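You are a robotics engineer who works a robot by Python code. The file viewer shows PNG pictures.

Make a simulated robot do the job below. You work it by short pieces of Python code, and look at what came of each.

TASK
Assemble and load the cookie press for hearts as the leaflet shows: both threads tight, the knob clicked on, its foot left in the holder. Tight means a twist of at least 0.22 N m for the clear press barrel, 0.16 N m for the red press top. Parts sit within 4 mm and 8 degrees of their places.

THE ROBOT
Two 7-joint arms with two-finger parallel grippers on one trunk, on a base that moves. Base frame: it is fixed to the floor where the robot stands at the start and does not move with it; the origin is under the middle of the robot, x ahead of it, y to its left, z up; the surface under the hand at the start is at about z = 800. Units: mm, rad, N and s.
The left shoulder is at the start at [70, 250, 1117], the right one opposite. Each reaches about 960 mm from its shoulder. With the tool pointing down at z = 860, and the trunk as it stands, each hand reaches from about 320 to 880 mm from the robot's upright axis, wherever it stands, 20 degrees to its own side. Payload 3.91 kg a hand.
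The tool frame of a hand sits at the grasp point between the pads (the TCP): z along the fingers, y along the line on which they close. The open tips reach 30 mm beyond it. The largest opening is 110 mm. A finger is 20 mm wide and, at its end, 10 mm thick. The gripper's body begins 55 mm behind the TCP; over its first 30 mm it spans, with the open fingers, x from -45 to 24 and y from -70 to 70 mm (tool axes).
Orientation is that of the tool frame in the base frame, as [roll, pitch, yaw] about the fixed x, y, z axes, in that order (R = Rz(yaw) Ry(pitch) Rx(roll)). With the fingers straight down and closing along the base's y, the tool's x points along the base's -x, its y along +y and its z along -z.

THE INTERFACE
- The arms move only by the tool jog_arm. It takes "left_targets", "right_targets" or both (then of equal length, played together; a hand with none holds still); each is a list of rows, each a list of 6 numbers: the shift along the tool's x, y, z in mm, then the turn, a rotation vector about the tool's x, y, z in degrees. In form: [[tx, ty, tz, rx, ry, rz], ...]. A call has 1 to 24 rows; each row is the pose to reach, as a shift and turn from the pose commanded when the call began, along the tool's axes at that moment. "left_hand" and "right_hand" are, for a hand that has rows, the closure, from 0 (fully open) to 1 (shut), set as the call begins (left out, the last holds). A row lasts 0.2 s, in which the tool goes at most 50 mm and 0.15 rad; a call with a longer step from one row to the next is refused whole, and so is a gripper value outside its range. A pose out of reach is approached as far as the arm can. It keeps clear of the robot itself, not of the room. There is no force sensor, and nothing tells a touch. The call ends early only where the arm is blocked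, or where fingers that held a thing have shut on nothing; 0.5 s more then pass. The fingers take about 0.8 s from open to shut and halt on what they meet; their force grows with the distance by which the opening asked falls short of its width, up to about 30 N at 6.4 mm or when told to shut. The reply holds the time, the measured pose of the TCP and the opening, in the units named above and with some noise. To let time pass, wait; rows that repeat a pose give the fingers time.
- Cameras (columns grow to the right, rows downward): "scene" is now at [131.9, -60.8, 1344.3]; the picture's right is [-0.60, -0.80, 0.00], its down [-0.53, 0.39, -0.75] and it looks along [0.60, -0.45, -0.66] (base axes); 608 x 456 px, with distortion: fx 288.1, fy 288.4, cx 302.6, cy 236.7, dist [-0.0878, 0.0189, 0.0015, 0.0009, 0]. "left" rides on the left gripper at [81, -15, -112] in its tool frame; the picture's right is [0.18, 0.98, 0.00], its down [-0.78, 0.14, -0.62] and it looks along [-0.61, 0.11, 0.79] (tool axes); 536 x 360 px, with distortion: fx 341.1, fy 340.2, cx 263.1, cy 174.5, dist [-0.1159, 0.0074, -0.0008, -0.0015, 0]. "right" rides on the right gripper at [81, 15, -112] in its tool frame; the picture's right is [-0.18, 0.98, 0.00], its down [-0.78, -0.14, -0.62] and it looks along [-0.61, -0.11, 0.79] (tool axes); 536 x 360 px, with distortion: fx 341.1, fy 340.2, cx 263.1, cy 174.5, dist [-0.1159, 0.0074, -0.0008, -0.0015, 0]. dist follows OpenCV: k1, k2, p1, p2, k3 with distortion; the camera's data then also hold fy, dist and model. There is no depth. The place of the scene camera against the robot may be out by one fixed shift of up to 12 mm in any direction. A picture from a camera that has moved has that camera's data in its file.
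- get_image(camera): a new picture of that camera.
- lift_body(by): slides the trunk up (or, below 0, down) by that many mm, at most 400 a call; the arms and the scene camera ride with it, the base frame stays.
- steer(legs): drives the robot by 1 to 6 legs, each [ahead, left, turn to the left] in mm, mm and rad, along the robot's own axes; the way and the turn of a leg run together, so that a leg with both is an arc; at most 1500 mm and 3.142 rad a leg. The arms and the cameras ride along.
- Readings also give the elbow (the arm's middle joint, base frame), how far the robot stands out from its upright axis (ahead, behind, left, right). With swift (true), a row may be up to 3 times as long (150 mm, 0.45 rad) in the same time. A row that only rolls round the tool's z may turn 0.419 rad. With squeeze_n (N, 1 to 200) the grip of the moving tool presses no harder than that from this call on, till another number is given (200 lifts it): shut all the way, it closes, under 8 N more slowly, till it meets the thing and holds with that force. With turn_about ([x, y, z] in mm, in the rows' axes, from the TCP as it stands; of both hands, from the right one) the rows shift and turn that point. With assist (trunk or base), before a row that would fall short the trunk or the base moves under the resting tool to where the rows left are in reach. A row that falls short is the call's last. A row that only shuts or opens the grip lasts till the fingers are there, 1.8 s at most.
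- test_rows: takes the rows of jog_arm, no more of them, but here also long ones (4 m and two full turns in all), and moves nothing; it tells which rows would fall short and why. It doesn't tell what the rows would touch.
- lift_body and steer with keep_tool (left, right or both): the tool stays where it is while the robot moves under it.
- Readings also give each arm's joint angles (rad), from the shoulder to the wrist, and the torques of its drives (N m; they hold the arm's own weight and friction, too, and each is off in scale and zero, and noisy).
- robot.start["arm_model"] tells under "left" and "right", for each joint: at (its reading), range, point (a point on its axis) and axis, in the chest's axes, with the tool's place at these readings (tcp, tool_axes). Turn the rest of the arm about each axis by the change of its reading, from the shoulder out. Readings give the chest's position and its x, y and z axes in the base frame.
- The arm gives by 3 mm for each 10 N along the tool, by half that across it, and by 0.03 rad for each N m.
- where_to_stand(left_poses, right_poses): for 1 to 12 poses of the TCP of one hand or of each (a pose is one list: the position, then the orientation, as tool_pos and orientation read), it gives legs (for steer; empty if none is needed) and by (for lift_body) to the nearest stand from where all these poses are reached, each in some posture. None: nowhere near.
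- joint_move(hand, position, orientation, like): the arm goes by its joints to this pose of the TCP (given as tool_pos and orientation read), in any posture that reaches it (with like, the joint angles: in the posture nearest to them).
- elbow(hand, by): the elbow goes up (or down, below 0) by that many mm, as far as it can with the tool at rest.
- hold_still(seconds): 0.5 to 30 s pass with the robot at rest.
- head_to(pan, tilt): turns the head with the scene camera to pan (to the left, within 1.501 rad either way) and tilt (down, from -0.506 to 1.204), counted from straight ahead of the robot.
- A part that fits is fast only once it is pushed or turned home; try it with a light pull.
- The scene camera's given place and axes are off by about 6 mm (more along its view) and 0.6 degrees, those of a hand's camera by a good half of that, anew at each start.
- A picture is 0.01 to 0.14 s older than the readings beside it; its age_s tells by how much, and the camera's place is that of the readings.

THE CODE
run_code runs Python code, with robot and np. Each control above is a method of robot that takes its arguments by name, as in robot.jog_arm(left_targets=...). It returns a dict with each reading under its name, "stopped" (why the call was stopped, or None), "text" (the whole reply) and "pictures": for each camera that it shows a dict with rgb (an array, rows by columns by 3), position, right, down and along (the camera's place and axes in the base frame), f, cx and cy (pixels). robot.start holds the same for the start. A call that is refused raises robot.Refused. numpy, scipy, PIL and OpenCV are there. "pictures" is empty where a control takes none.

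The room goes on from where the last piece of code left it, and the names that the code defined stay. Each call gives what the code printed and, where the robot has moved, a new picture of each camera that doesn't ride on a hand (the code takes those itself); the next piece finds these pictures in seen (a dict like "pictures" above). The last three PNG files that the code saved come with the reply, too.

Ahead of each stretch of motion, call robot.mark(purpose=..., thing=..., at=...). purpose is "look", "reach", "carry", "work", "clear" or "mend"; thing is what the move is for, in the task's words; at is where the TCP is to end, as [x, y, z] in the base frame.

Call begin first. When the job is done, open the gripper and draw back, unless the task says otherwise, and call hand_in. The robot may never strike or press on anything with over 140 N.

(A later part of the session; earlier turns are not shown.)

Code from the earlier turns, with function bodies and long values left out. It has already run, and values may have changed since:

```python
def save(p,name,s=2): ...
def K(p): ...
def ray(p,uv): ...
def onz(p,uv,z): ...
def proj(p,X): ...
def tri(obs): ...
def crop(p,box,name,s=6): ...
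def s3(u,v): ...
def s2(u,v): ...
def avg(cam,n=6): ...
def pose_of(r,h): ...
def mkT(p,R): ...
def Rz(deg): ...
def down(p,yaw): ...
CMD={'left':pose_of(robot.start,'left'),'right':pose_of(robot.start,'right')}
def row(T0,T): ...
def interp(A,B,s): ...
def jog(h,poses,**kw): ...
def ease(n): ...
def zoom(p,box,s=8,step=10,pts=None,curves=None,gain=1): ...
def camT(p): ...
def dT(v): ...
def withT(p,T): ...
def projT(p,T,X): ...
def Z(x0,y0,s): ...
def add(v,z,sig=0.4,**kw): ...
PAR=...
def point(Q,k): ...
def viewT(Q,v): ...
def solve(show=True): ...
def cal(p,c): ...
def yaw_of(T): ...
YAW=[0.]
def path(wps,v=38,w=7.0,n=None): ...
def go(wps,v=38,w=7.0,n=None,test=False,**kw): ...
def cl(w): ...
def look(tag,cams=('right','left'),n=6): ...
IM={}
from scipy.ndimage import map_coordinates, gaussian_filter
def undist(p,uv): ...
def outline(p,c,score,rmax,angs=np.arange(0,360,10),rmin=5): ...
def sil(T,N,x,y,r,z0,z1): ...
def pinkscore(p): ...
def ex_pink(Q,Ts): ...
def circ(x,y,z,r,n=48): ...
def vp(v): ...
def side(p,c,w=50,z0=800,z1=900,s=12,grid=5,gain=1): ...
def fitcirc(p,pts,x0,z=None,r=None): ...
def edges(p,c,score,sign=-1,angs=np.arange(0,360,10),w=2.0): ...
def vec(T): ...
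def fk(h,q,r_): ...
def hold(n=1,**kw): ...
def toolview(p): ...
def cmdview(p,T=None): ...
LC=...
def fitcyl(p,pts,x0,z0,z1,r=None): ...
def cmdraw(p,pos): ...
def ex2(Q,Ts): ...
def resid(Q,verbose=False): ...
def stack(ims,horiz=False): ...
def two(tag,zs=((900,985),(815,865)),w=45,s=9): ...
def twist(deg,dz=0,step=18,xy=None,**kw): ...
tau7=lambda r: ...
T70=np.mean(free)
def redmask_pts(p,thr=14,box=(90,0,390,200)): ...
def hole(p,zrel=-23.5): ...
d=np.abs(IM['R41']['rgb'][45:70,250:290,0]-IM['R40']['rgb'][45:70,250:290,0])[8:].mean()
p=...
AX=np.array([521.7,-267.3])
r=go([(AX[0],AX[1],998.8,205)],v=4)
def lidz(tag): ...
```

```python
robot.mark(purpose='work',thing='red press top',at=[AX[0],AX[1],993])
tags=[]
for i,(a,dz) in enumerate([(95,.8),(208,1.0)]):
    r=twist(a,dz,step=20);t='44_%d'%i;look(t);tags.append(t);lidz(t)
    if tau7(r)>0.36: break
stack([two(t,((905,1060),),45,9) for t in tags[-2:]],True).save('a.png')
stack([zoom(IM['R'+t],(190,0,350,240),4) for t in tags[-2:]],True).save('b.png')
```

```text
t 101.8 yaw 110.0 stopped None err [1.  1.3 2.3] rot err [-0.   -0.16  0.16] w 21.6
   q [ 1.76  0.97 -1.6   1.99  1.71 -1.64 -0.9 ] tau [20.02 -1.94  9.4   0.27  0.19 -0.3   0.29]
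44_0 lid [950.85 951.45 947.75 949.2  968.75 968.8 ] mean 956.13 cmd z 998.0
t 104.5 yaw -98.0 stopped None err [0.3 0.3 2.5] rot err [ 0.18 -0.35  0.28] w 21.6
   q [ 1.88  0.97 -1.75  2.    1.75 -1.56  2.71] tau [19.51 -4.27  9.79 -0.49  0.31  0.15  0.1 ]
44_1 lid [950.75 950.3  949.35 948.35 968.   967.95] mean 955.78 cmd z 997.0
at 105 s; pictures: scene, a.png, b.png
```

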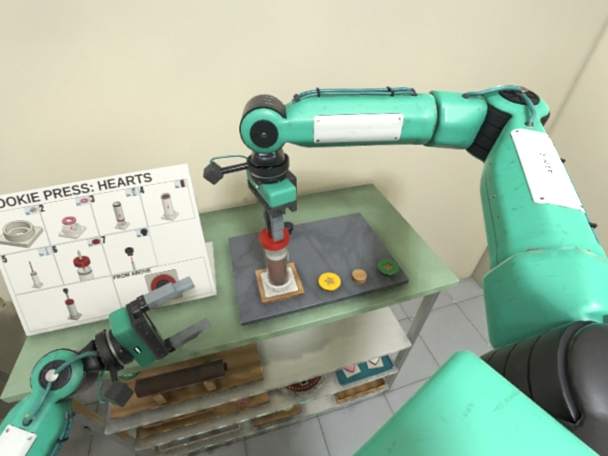

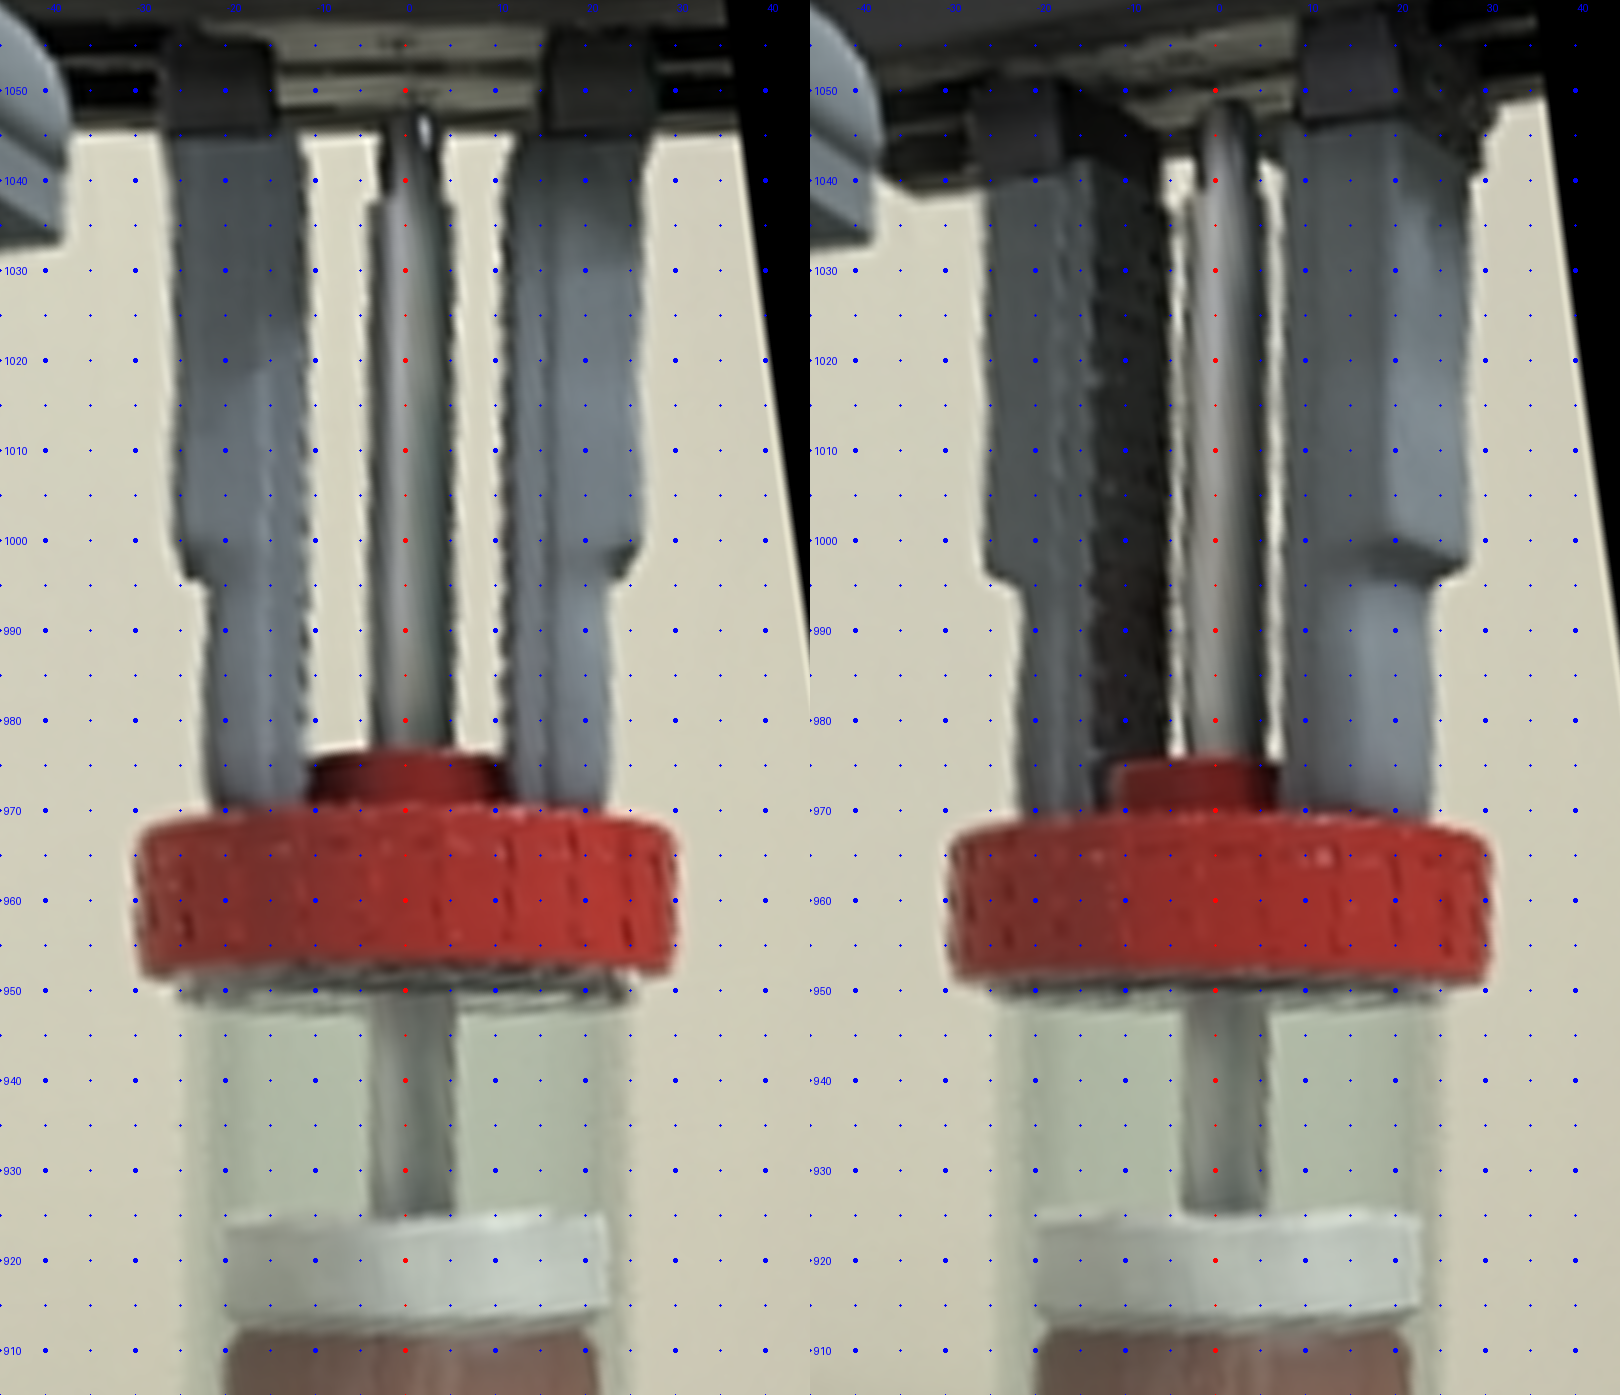

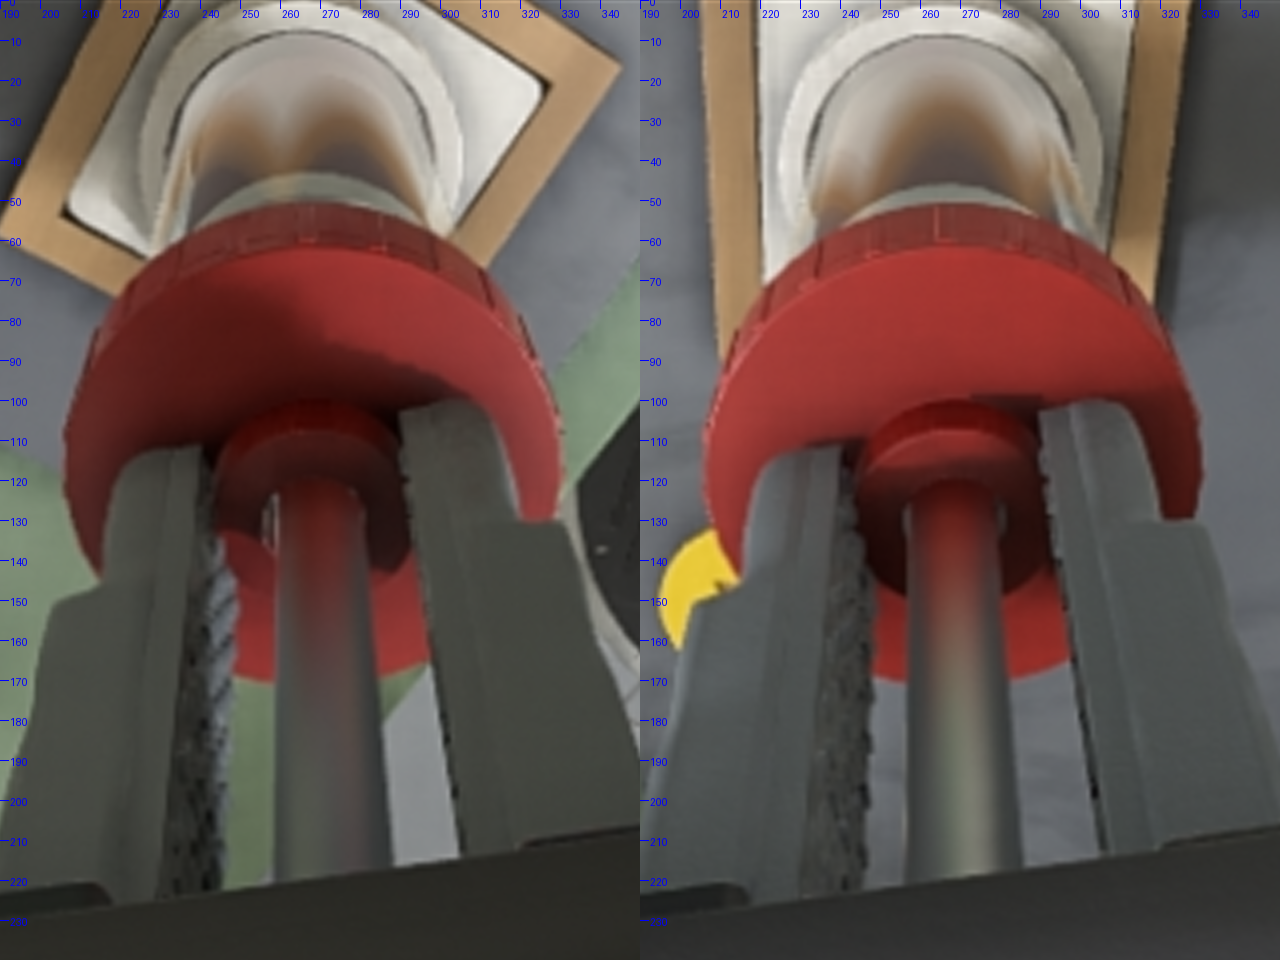

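```python
tags=[];done=False
for k,zg in enumerate((998.5,997.0)):
    r=hold(right_hand=cl(36))
    r=twist(YAW[0]-212,CMD['right'][2,3]-zg,step=22)
    t='45_%d'%k;look(t,n=4);lidz(t)
    r=hold(right_hand=1,squeeze_n=20)
    for i,(a,dz) in enumerate([(312,2.0)] if k==0 else [(156,1.3),(156,.8)]):
        r=twist(a,dz,step=21);t='46_%d_%d'%(k,i);look(t,n=4);tags.append(t);lidz(t)
        if tau7(r)>0.34: done=True;break
    if done: break
stack([two(t,((905,1060),),45,9) for t in tags[-2:]],True).save('a.png')
stack([zoom(IM['R'+t],(190,0,350,240),4) for t in tags[-2:]],True).save('b.png')
```

```text
right t 105.1 stopped None pos [ 521.9 -266.5  999.3] err [0.2 0.8 2.3] rot err [-0.16  0.11  0.28] w 36.6
   q [ 1.88  0.96 -1.75  1.99  1.76 -1.57  2.71] tau [21.06 -4.57  9.97 -0.98  0.05 -0.03  0.18]
t 108.8 yaw 212.0 stopped None err [0.2 0.5 1.2] rot err [-0.27 -0.17  0.03] w 36.6
   q [ 1.71  0.97 -1.53  1.99  1.7  -1.68 -2.68] tau [21.39 -2.35  9.78 -0.05 -0.01  0.15  0.2 ]
45_0 lid [950.25 950.3  947.7  947.6  967.65 967.5 ] mean 955.17 cmd z 998.5
right t 109.9 stopped None pos [ 522.1 -267.1  999.5] err [0.4 0.2 1. ] rot err [-0.14  0.05  0.26] w 21.7
   q [ 1.71  0.97 -1.53  1.99  1.7  -1.68 -2.68] tau [20.46 -2.19 10.11  0.    0.17  0.01  0.21]
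t 113.4 yaw -100.0 stopped None err [-0.1  0.6  2.3] rot err [-0.27 -0.22  0.04] w 21.5
   q [ 1.88  0.97 -1.75  1.99  1.75 -1.57  2.76] tau [19.95 -3.96 10.45  0.76  0.39  0.24  0.11]
46_0_0 lid [948.9  948.75 948.7  948.3  966.1  965.9 ] mean 954.44 cmd z 996.5
right t 114.0 stopped None pos [ 522.  -266.9  998.7] err [0.3 0.4 2.2] rot err [-0.25 -0.11  0.1 ] w 35.7
   q [ 1.88  0.97 -1.75  1.99  1.75 -1.57  2.75] tau [20.28 -4.71  9.92 -0.86  0.16 -0.02  0.09]
t 117.4 yaw 212.0 stopped None err [-0.6  0.7  0.6] rot err [-0.05 -0.1   0.2 ] w 35.7
   q [ 1.7   0.97 -1.53  1.99  1.69 -1.67 -2.68] tau [21.63 -2.56  9.95  0.01  0.13 -0.05  0.17]
45_1 lid [948.55 948.7  947.8  948.2  965.95 965.9 ] mean 954.18 cmd z 997.0
right t 118.6 stopped None pos [ 521.2 -266.7  997.9] err [-0.5  0.6  0.9] rot err [-0.    0.07 -0.2 ] w 22.2
   q [ 1.7   0.97 -1.53  1.99  1.69 -1.68 -2.67] tau [20.92 -2.37  9.56  0.62  0.25  0.06  0.25]
t 120.8 yaw 56.0 stopped None err [-0.4  1.   1.5] rot err [ 0.01 -0.19 -0.05] w 21.7
   q [ 1.78  0.97 -1.62  1.99  1.72 -1.62  0.04] tau [18.55 -1.67  8.57  0.5   0.41 -0.37  0.23]
46_1_0 lid [947.85 948.1  947.25 967.55 965.   964.9 ] mean 956.77 cmd z 995.7
t 123.0 yaw -100.0 stopped None err [0.3 1.5 2.5] rot err [-0.19 -0.06  0.1 ] w 21.7
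   q [ 1.87  0.97 -1.75  1.99  1.75 -1.57  2.75] tau [19.88 -4.6   9.32  0.77  0.47 -0.02  0.25]
46_1_1 lid [947.3  947.1  946.65 946.5  964.35 964.15] mean 952.67 cmd z 994.9000000000001
at 123 s; pictures: scene, a.png, b.png
```

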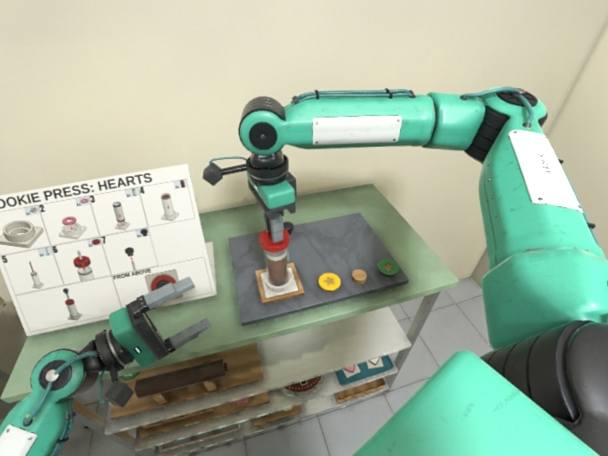

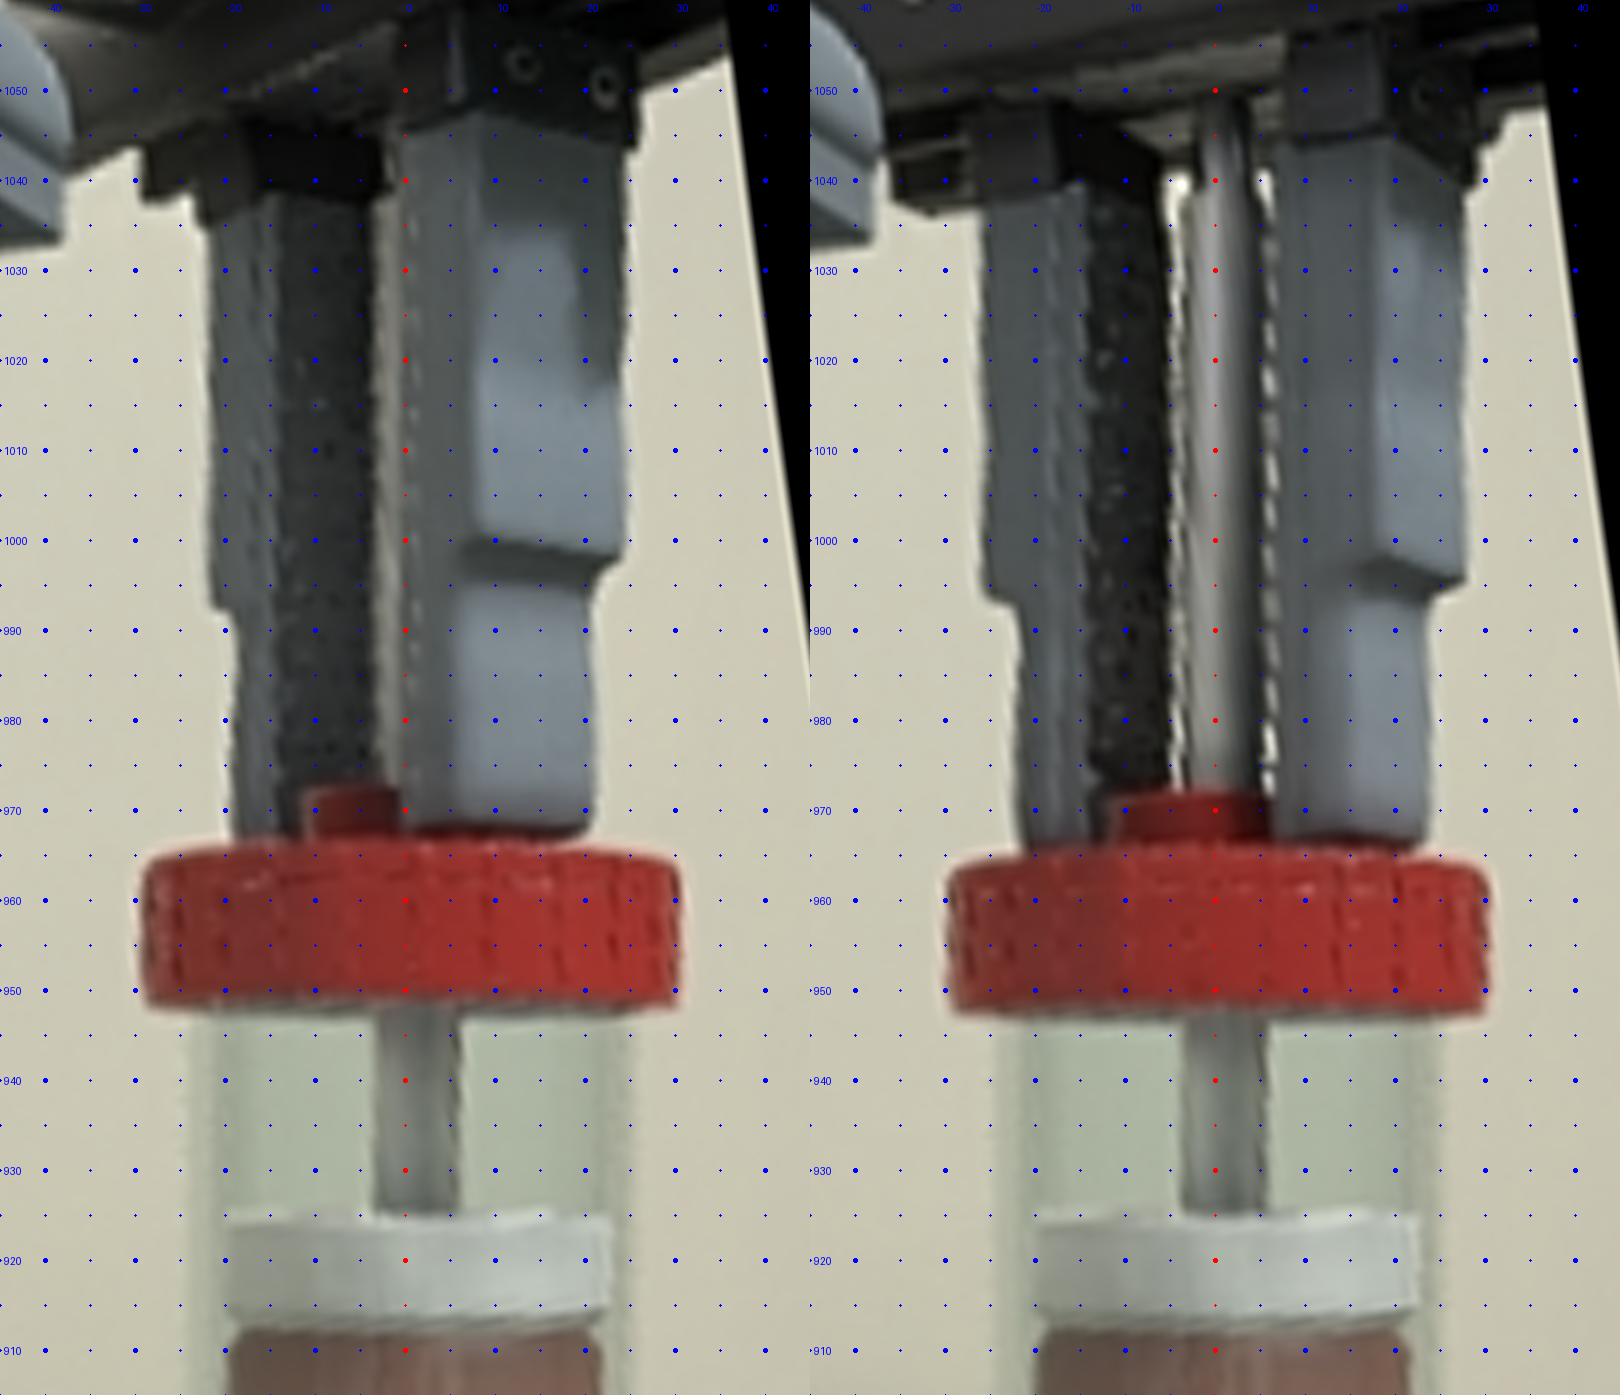

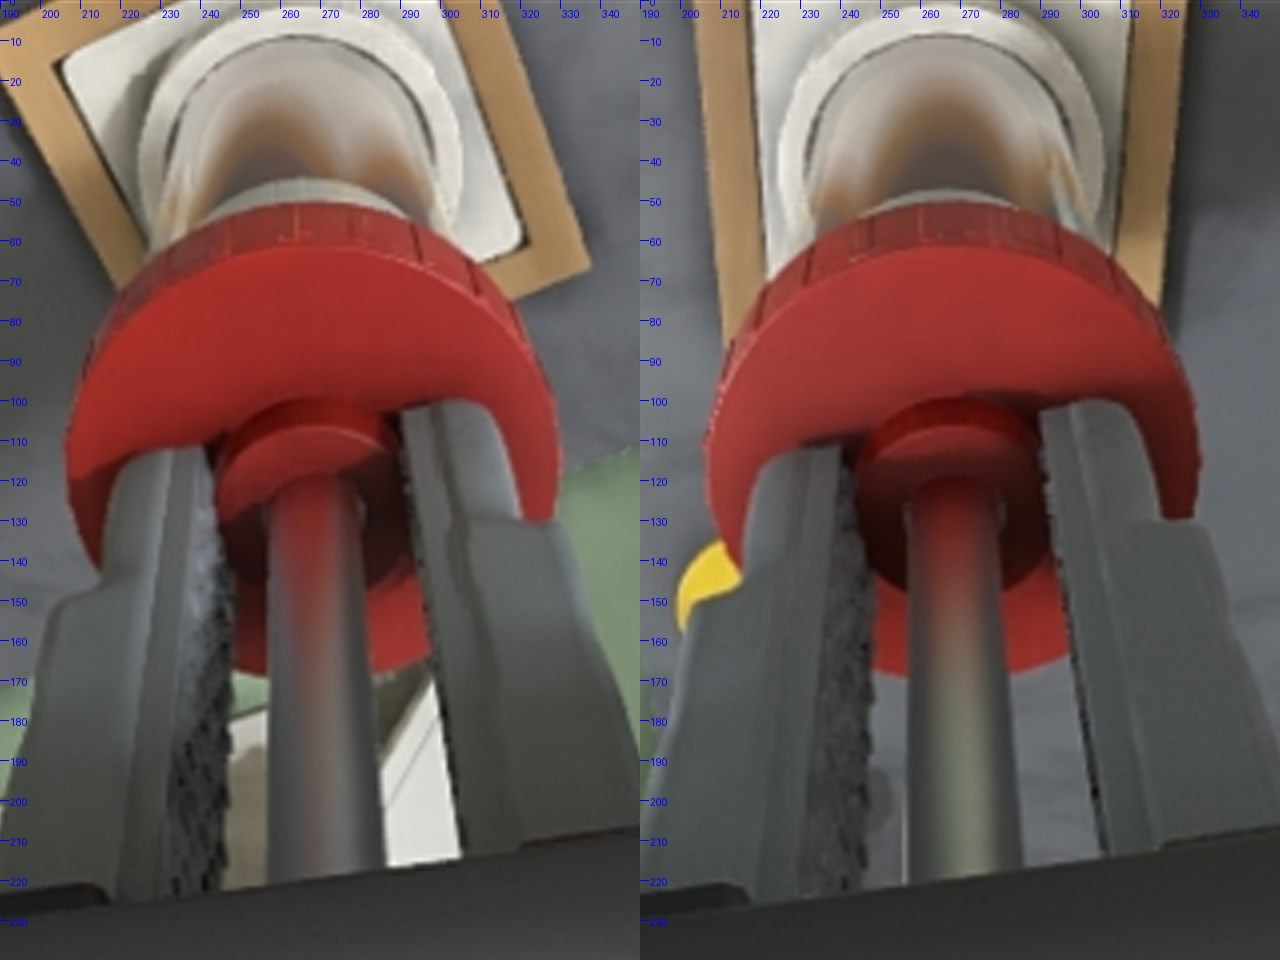

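```python
r=hold(right_hand=cl(36))
r=twist(YAW[0]-170,CMD['right'][2,3]-995.0,step=22)
r=hold(right_hand=1,squeeze_n=24)
look('47',n=4);lidz('47');tags=['47']
for i,(a,dz) in enumerate([(90,.9),(30,.15),(30,.15),(25,.1),(25,.1)]):
    r=twist(a,dz,step=21);t='48_%d'%i;look(t,n=4);tags.append(t);lidz(t)
    if tau7(r)>0.32: break
stack([two(t,((905,1060),),45,9) for t in tags[-2:]],True).save('a.png')
stack([zoom(IM['R'+t],(190,40,350,85),7) for t in tags]).save('b.png')
zoom(IM['R'+tags[-1]],(190,0,350,240),4).save('c.png')
```

```text
right t 123.9 stopped None pos [ 521.5 -265.4  997.3] err [-0.2  1.9  2.4] rot err [-0.07 -0.08  0.1 ] w 35.8
   q [ 1.87  0.97 -1.75  1.99  1.75 -1.57  2.75] tau [20.25 -4.34  9.69 -0.39 -0.03  0.14  0.25]
t 127.0 yaw 170.0 stopped None err [-0.5  0.9  0.9] rot err [-0.04 -0.05  0.15] w 35.8
   q [ 1.72  0.98 -1.55  1.99  1.7  -1.66 -1.95] tau [20.21 -3.24  9.18 -0.46 -0.06  0.03  0.18]
right t 127.7 stopped None pos [ 520.5 -265.7  995.6] err [-1.2  1.6  0.6] rot err [-0.01  0.12  0.32] w 21.7
   q [ 1.72  0.97 -1.55  1.99  1.7  -1.66 -1.95] tau [20.98 -2.54  9.94 -0.84 -0.21 -0.04  0.27]
47 lid [946.75 946.9  946.1  945.95 963.95 963.95] mean 952.27 cmd z 995.0
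t 129.2 yaw 80.0 stopped None err [-1.2  1.4  1.5] rot err [ 0.27 -0.14 -0.04] w 21.7
   q [ 1.77  0.98 -1.62  1.99  1.71 -1.63 -0.38] tau [20.13 -3.89  9.77 -0.52  0.14 -0.3   0.24]
48_0 lid [947.05 946.1  946.3  945.75 963.95 963.85] mean 952.17 cmd z 994.1
t 130.2 yaw 50.0 stopped None err [-1.2   1.4   1.75] rot err [ 0.15 -0.17  0.11] w 21.7
   q [ 1.8   0.98 -1.65  1.99  1.73 -1.61  0.14] tau [19.5  -2.62  9.04  0.07  0.35 -0.25  0.3 ]
48_1 lid [947.1  946.25 946.3  945.7  963.9  963.8 ] mean 952.17 cmd z 993.95
t 131.3 yaw 20.0 stopped None err [-1.4  2.1  1.9] rot err [-0.2  -0.38  0.43] w 21.5
   q [ 1.8   0.97 -1.65  1.99  1.72 -1.62  0.66] tau [19.28 -3.11  9.1   0.18  0.39 -0.18  0.53]
48_2 lid [947.   946.15 946.35 945.75 963.9  963.6 ] mean 952.12 cmd z 993.8000000000001
at 131 s; pictures: scene, a.png, b.png, c.png
```

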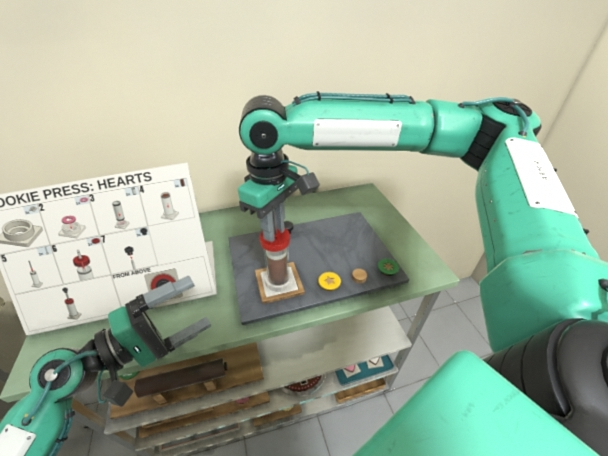

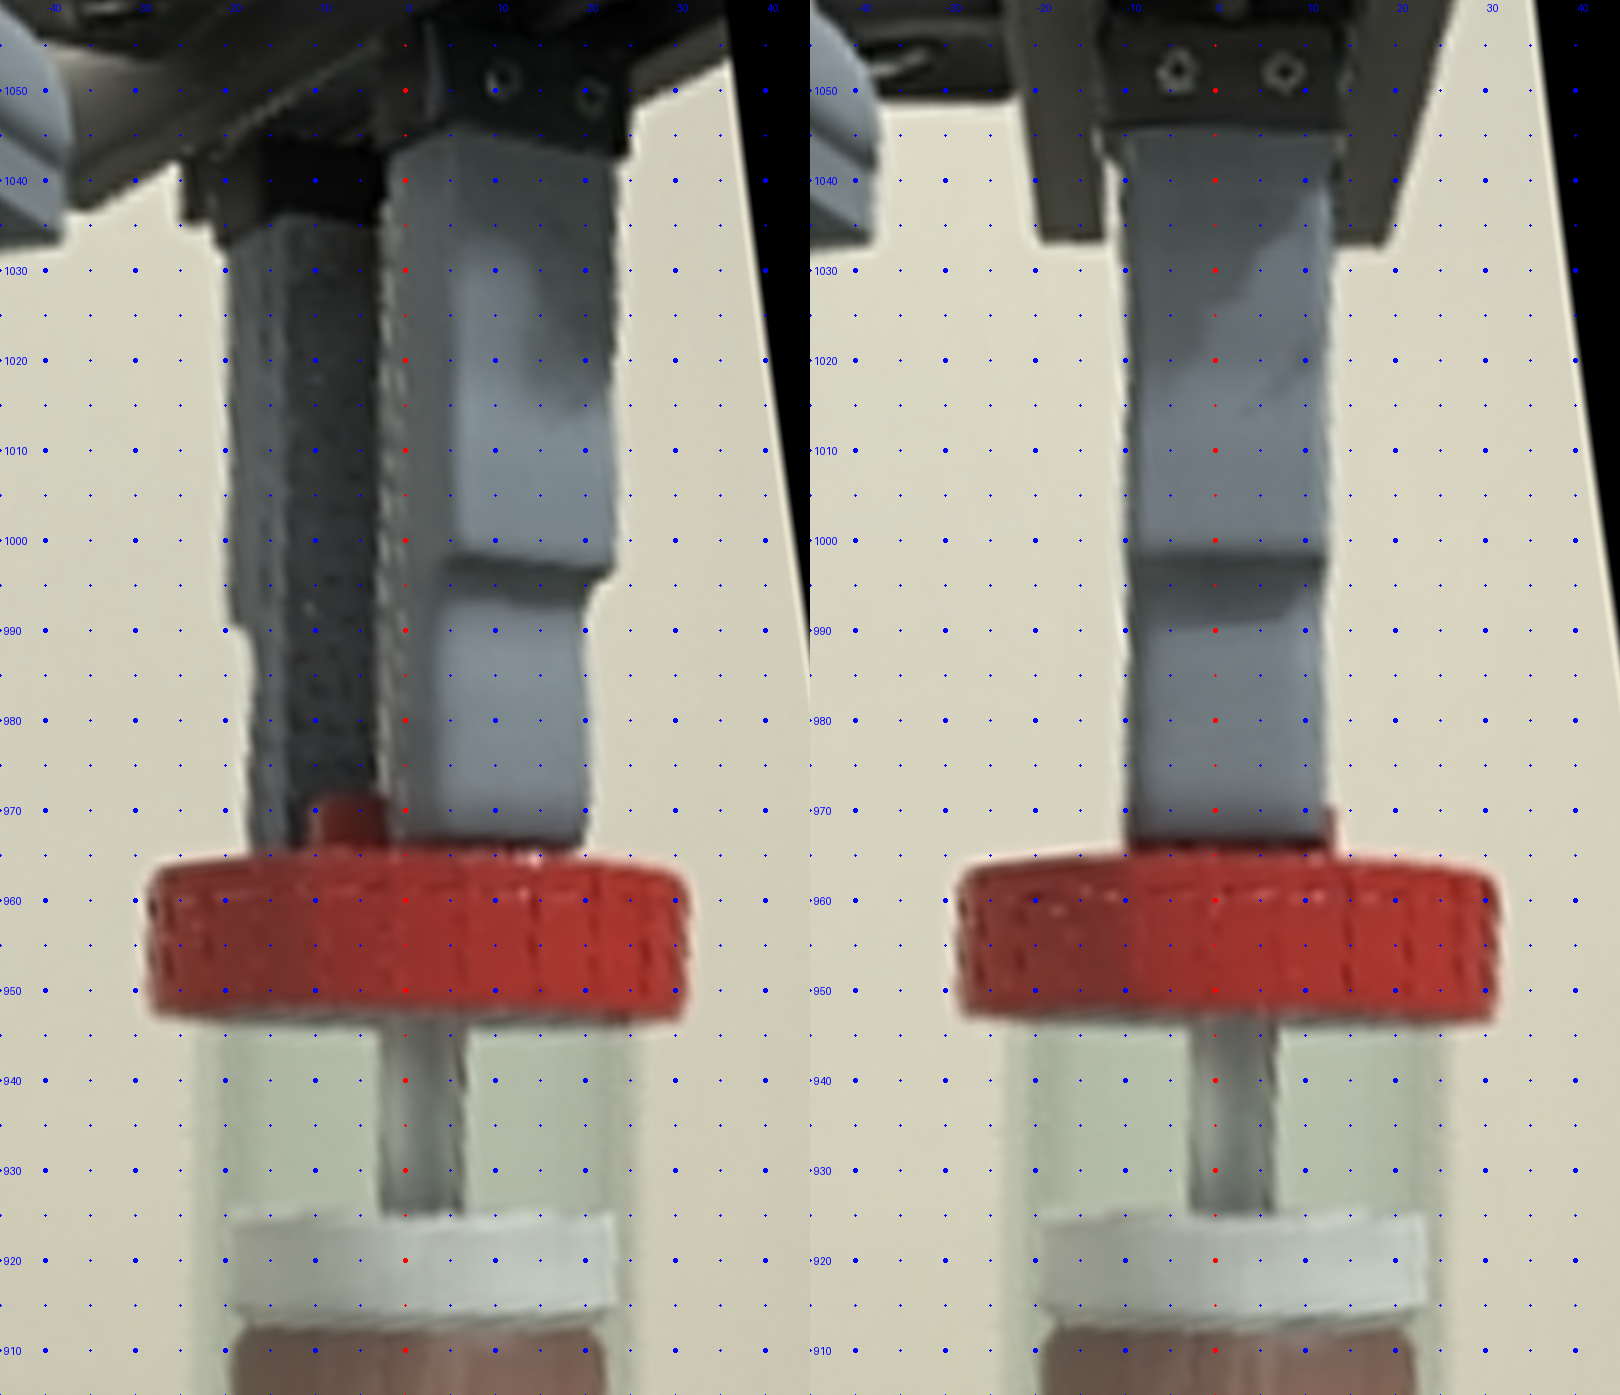

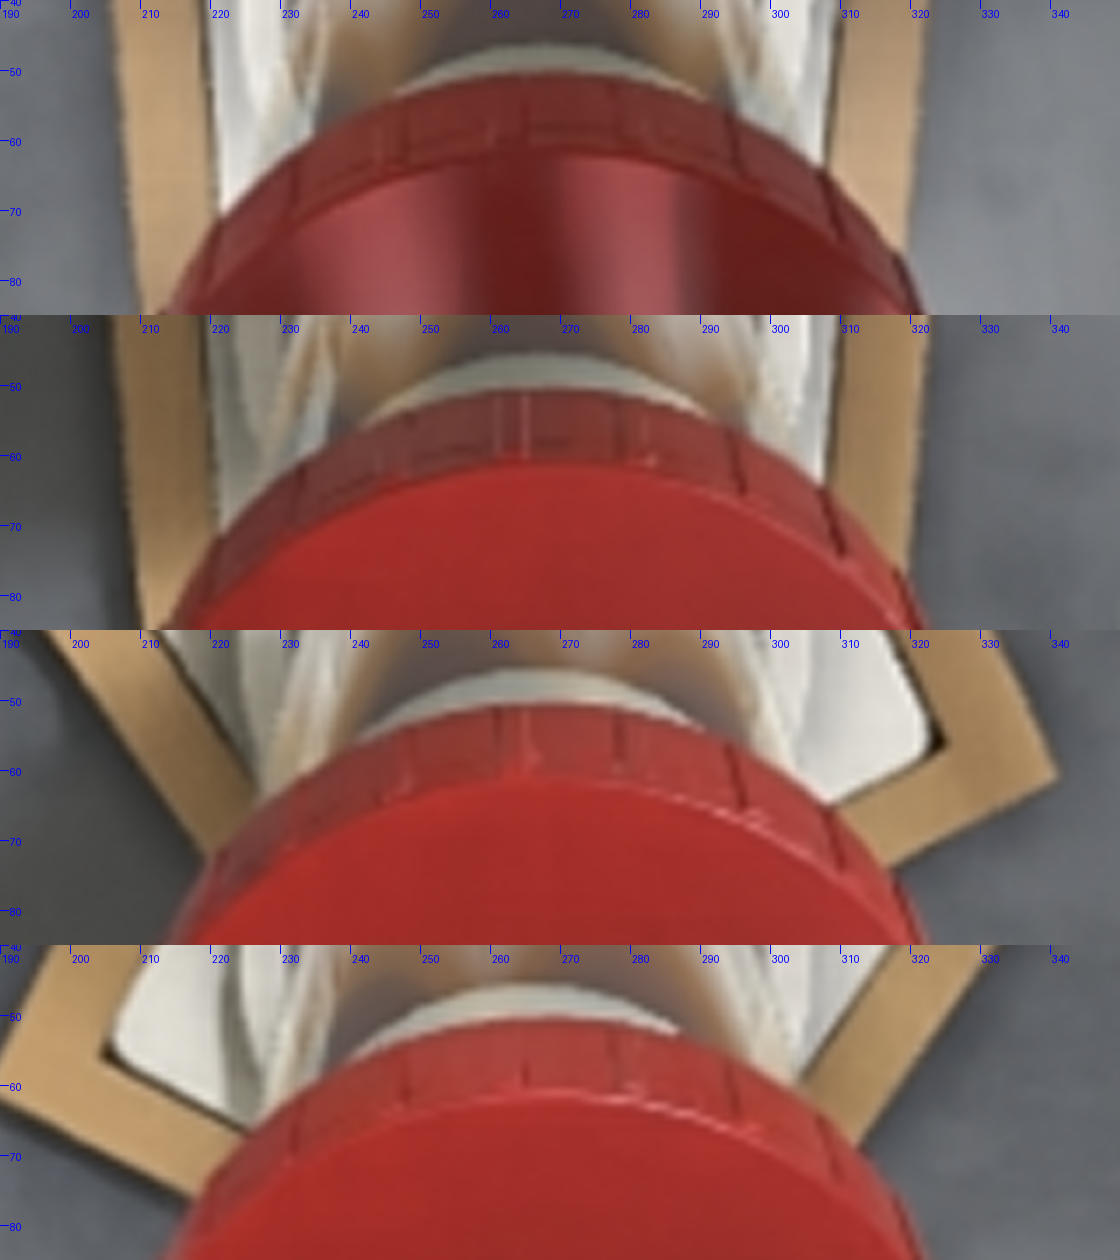

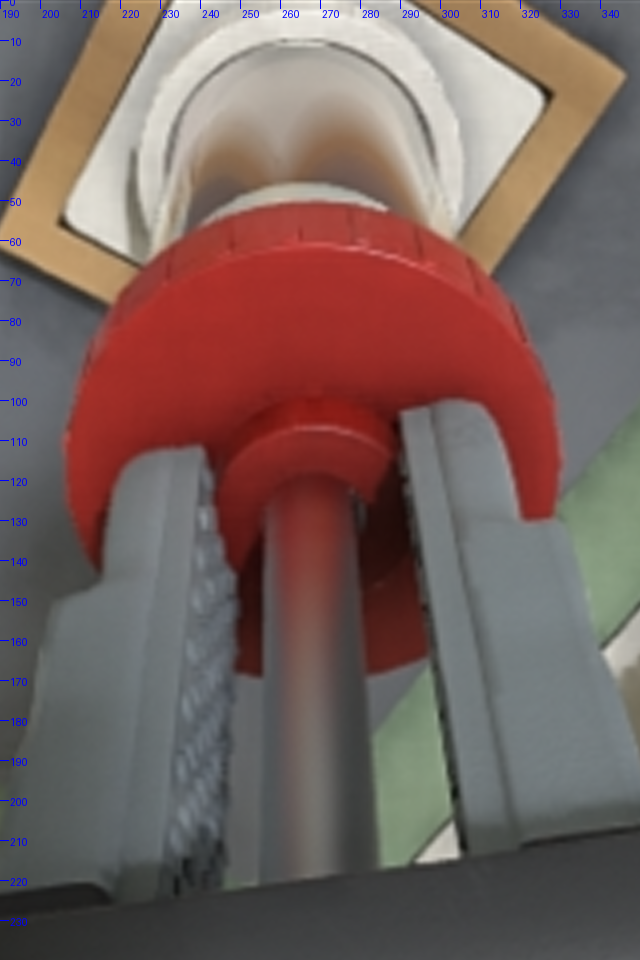

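```python
r=robot.hold_still(seconds=0.5);print('tau7',tau7(r)-T70, yaw_of(pose_of(r,'right')))
if tau7(r)-T70>0.22:
    robot.mark(purpose='clear',thing='red press top',at=[AX[0],AX[1],1030])
    r=hold(right_hand=cl(56))
    robot.mark(purpose='reach',thing='knob',at=[658.6,-383.5,855])
    r=go([(523,-267,1025,20),(565,-264,1048,20),(635,-345,990,20),(658.6,-383.5,895,20)],v=30)
    print(r['right_elbow'])
    look('49',('right','left','scene'));p=cmdview(IM['R49'])
    zoom(p,(210,30,330,160),8,pts=np.vstack([proj(p,circ(658.6,-383.5,840,17.5))]),gain=1.5).save('a.png')
    side(LC(IM['L49']),PAR['knob'],45,800,880,10).save('b.png')
    two('49',((800,1060),),60,6).save('c.png')
```

```text
tau7 0.32166666666666666 20.316662497039577
right t 132.3 stopped None pos [ 520.5 -267.5  995.7] err [-1.2 -0.2  1.9] rot err [-0.02 -0.37 -0.2 ] w 55.5
   q [ 1.8   0.98 -1.65  2.    1.72 -1.61  0.67] tau [18.96 -3.22  8.83 -0.78  0.12  0.15  0.31]
right t 135.1 stopped None pos [ 659.4 -384.   894.8] err [ 0.8 -0.5 -0.2] rot err [-0.03 -0.01 -0.14] w 55.5
   q [ 1.63  0.92 -1.73  1.46  1.61 -1.46  0.2 ] tau [24.94 -1.29 10.56  0.21 -0.09  0.05  0.22]
[327.5, -556.4, 1126.2]
right dir [-0.87 -0.49]
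at 135 s; pictures: scene, a.png, b.png, c.png
```

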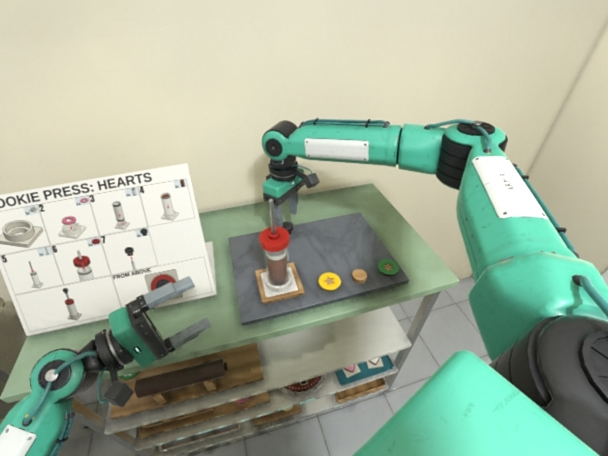

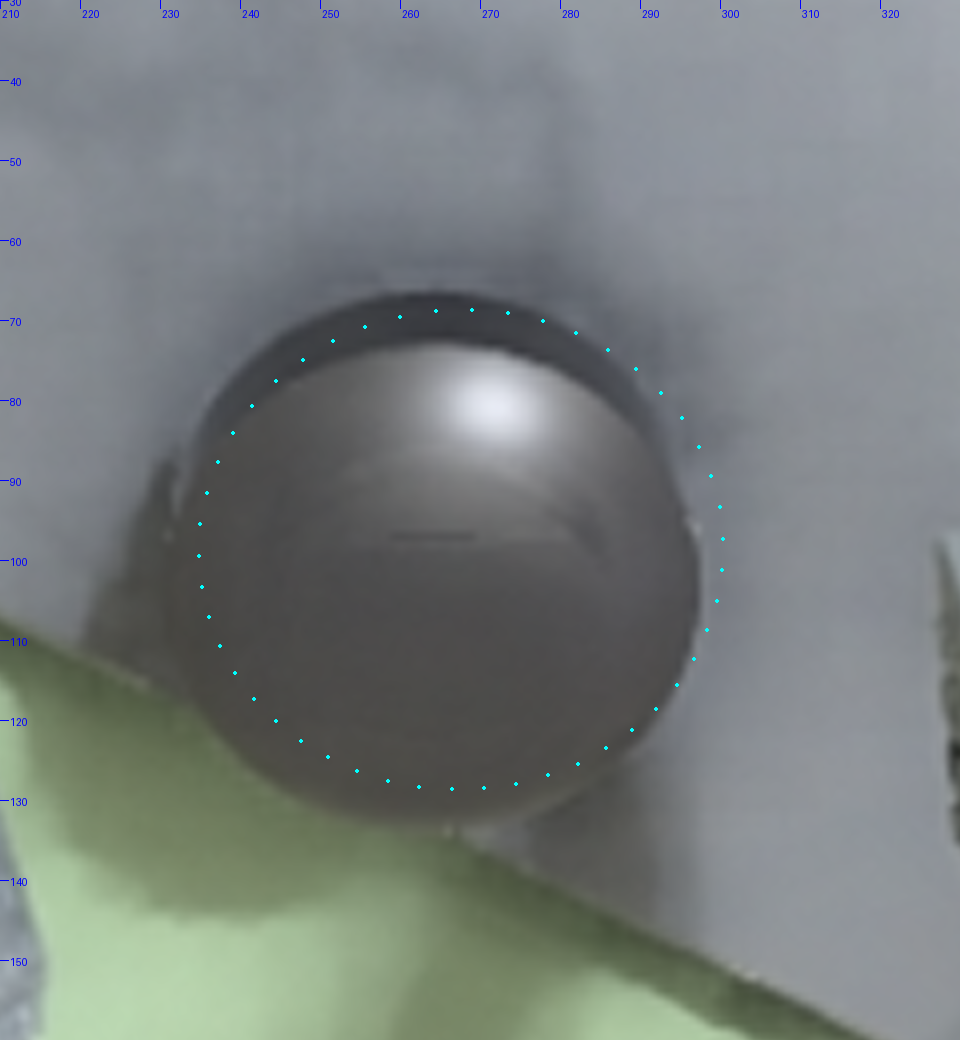

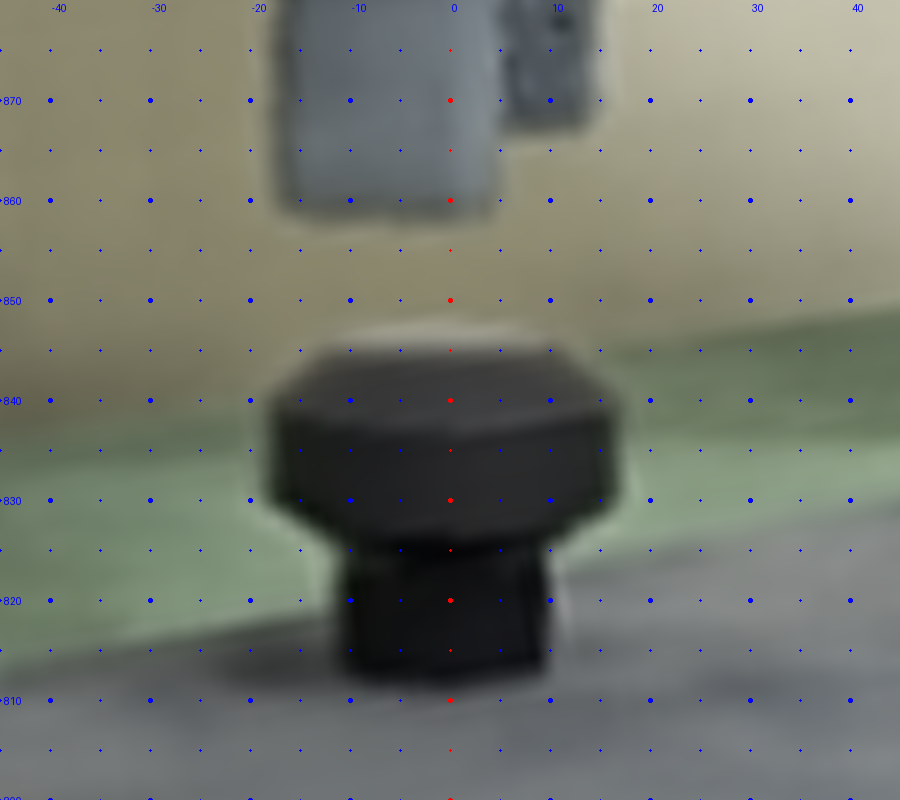

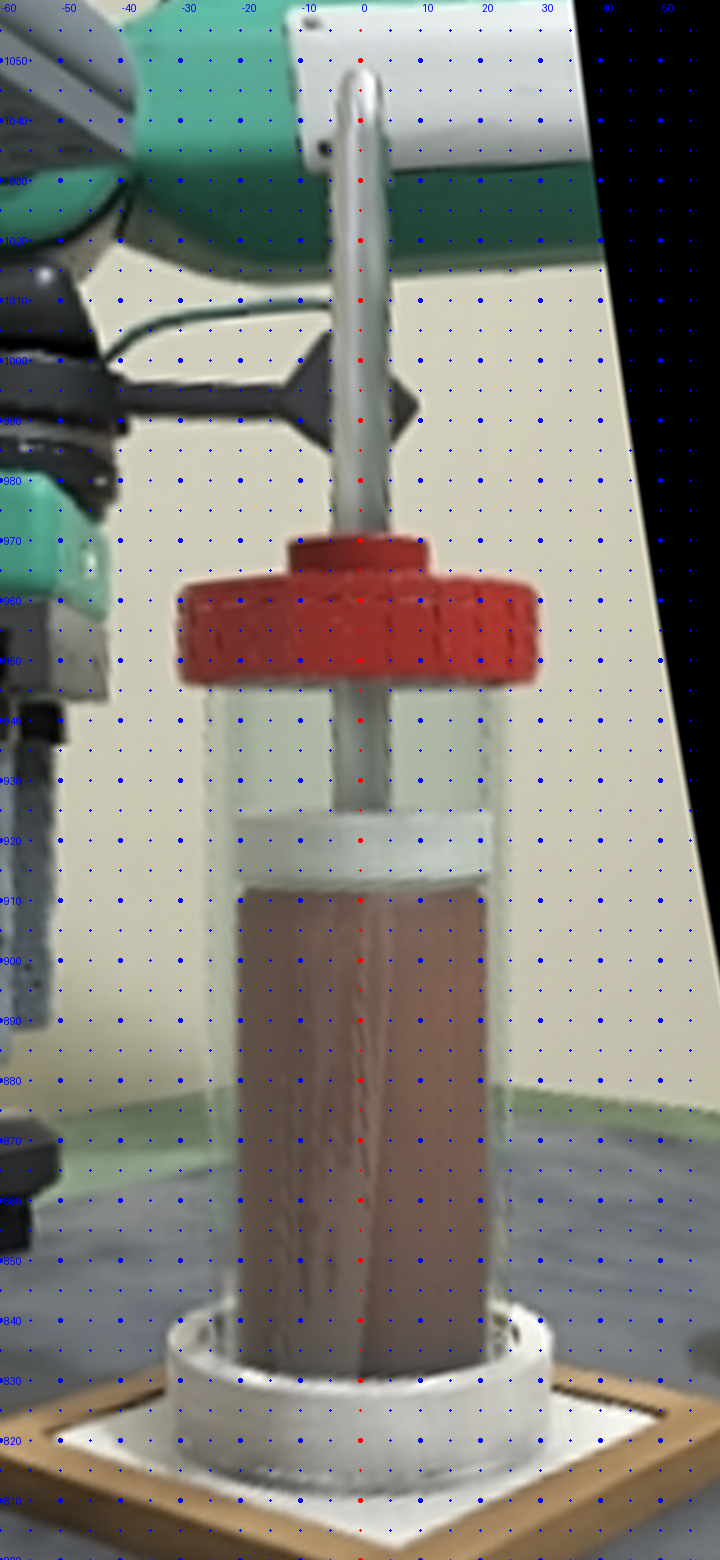

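```python
z=Z(210,30,8)
x,er=fitcirc(p,[z(*a) for a in ((435,343),(700,590),(435,826),(250,768),(620,405),(260,392),(650,728))],[660,-384,840.5,17.5],z=840.5);print(x,er)
r=go([(x[0],x[1],880,20),(x[0],x[1],854,20)],v=12,right_hand=cl(48))
r=hold(right_hand=1,squeeze_n=200)
look('50',n=4)
if 30<r['right_width']<37:
    robot.mark(purpose='carry',thing='knob',at=[523,-267,1077])
    r=go([(658,-380,930,20),(625,-345,1055,20),(565,-295,1112,20),(523,-267,1095,20)],v=32)
    look('51',('right','left','scene'));p=cmdview(IM['R51'])
    stack([zoom(IM['R50'],(210,20,330,180),7,gain=1.3),zoom(p,(210,20,330,180),7,gain=1.3,pts=proj(p,[[523,-267,zz] for zz in range(970,1090,10)]))],True).save('a.png')
    two('51',((1010,1100),),30,14).save('b.png')
```

```text
[ 661.18 -385.15  840.5    18.12] 0.24369312030309115
right t 136.2 stopped None pos [ 661.3 -383.1  855.5] err [0.12 2.05 1.5 ] rot err [ 0.03  0.01 -0.14] w 47.9
   q [ 1.56  0.9  -1.73  1.44  1.59 -1.4   0.18] tau [24.81 -0.8  10.37  0.75 -0.1   0.1   0.23]
right t 136.8 stopped None pos [ 660.9 -382.9  856. ] err [-0.28  2.25  2.  ] rot err [ 0.01 -0.12 -0.14] w 34.5
   q [ 1.56  0.9  -1.73  1.44  1.58 -1.4   0.19] tau [24.2  -1.4  10.41  0.7   0.01  0.03  0.21]
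right t 139.7 stopped None pos [ 521.7 -266.  1096.1] err [-1.3  1.   1.1] rot err [ 0.01 -0.12 -0.14] w 34.5
   q [ 1.94  0.93 -1.57  1.91  1.87 -1.77  0.66] tau [20.05 -5.46  9.84 -1.96  0.14 -0.01  0.14]
at 140 s; pictures: scene, a.png, b.png
```

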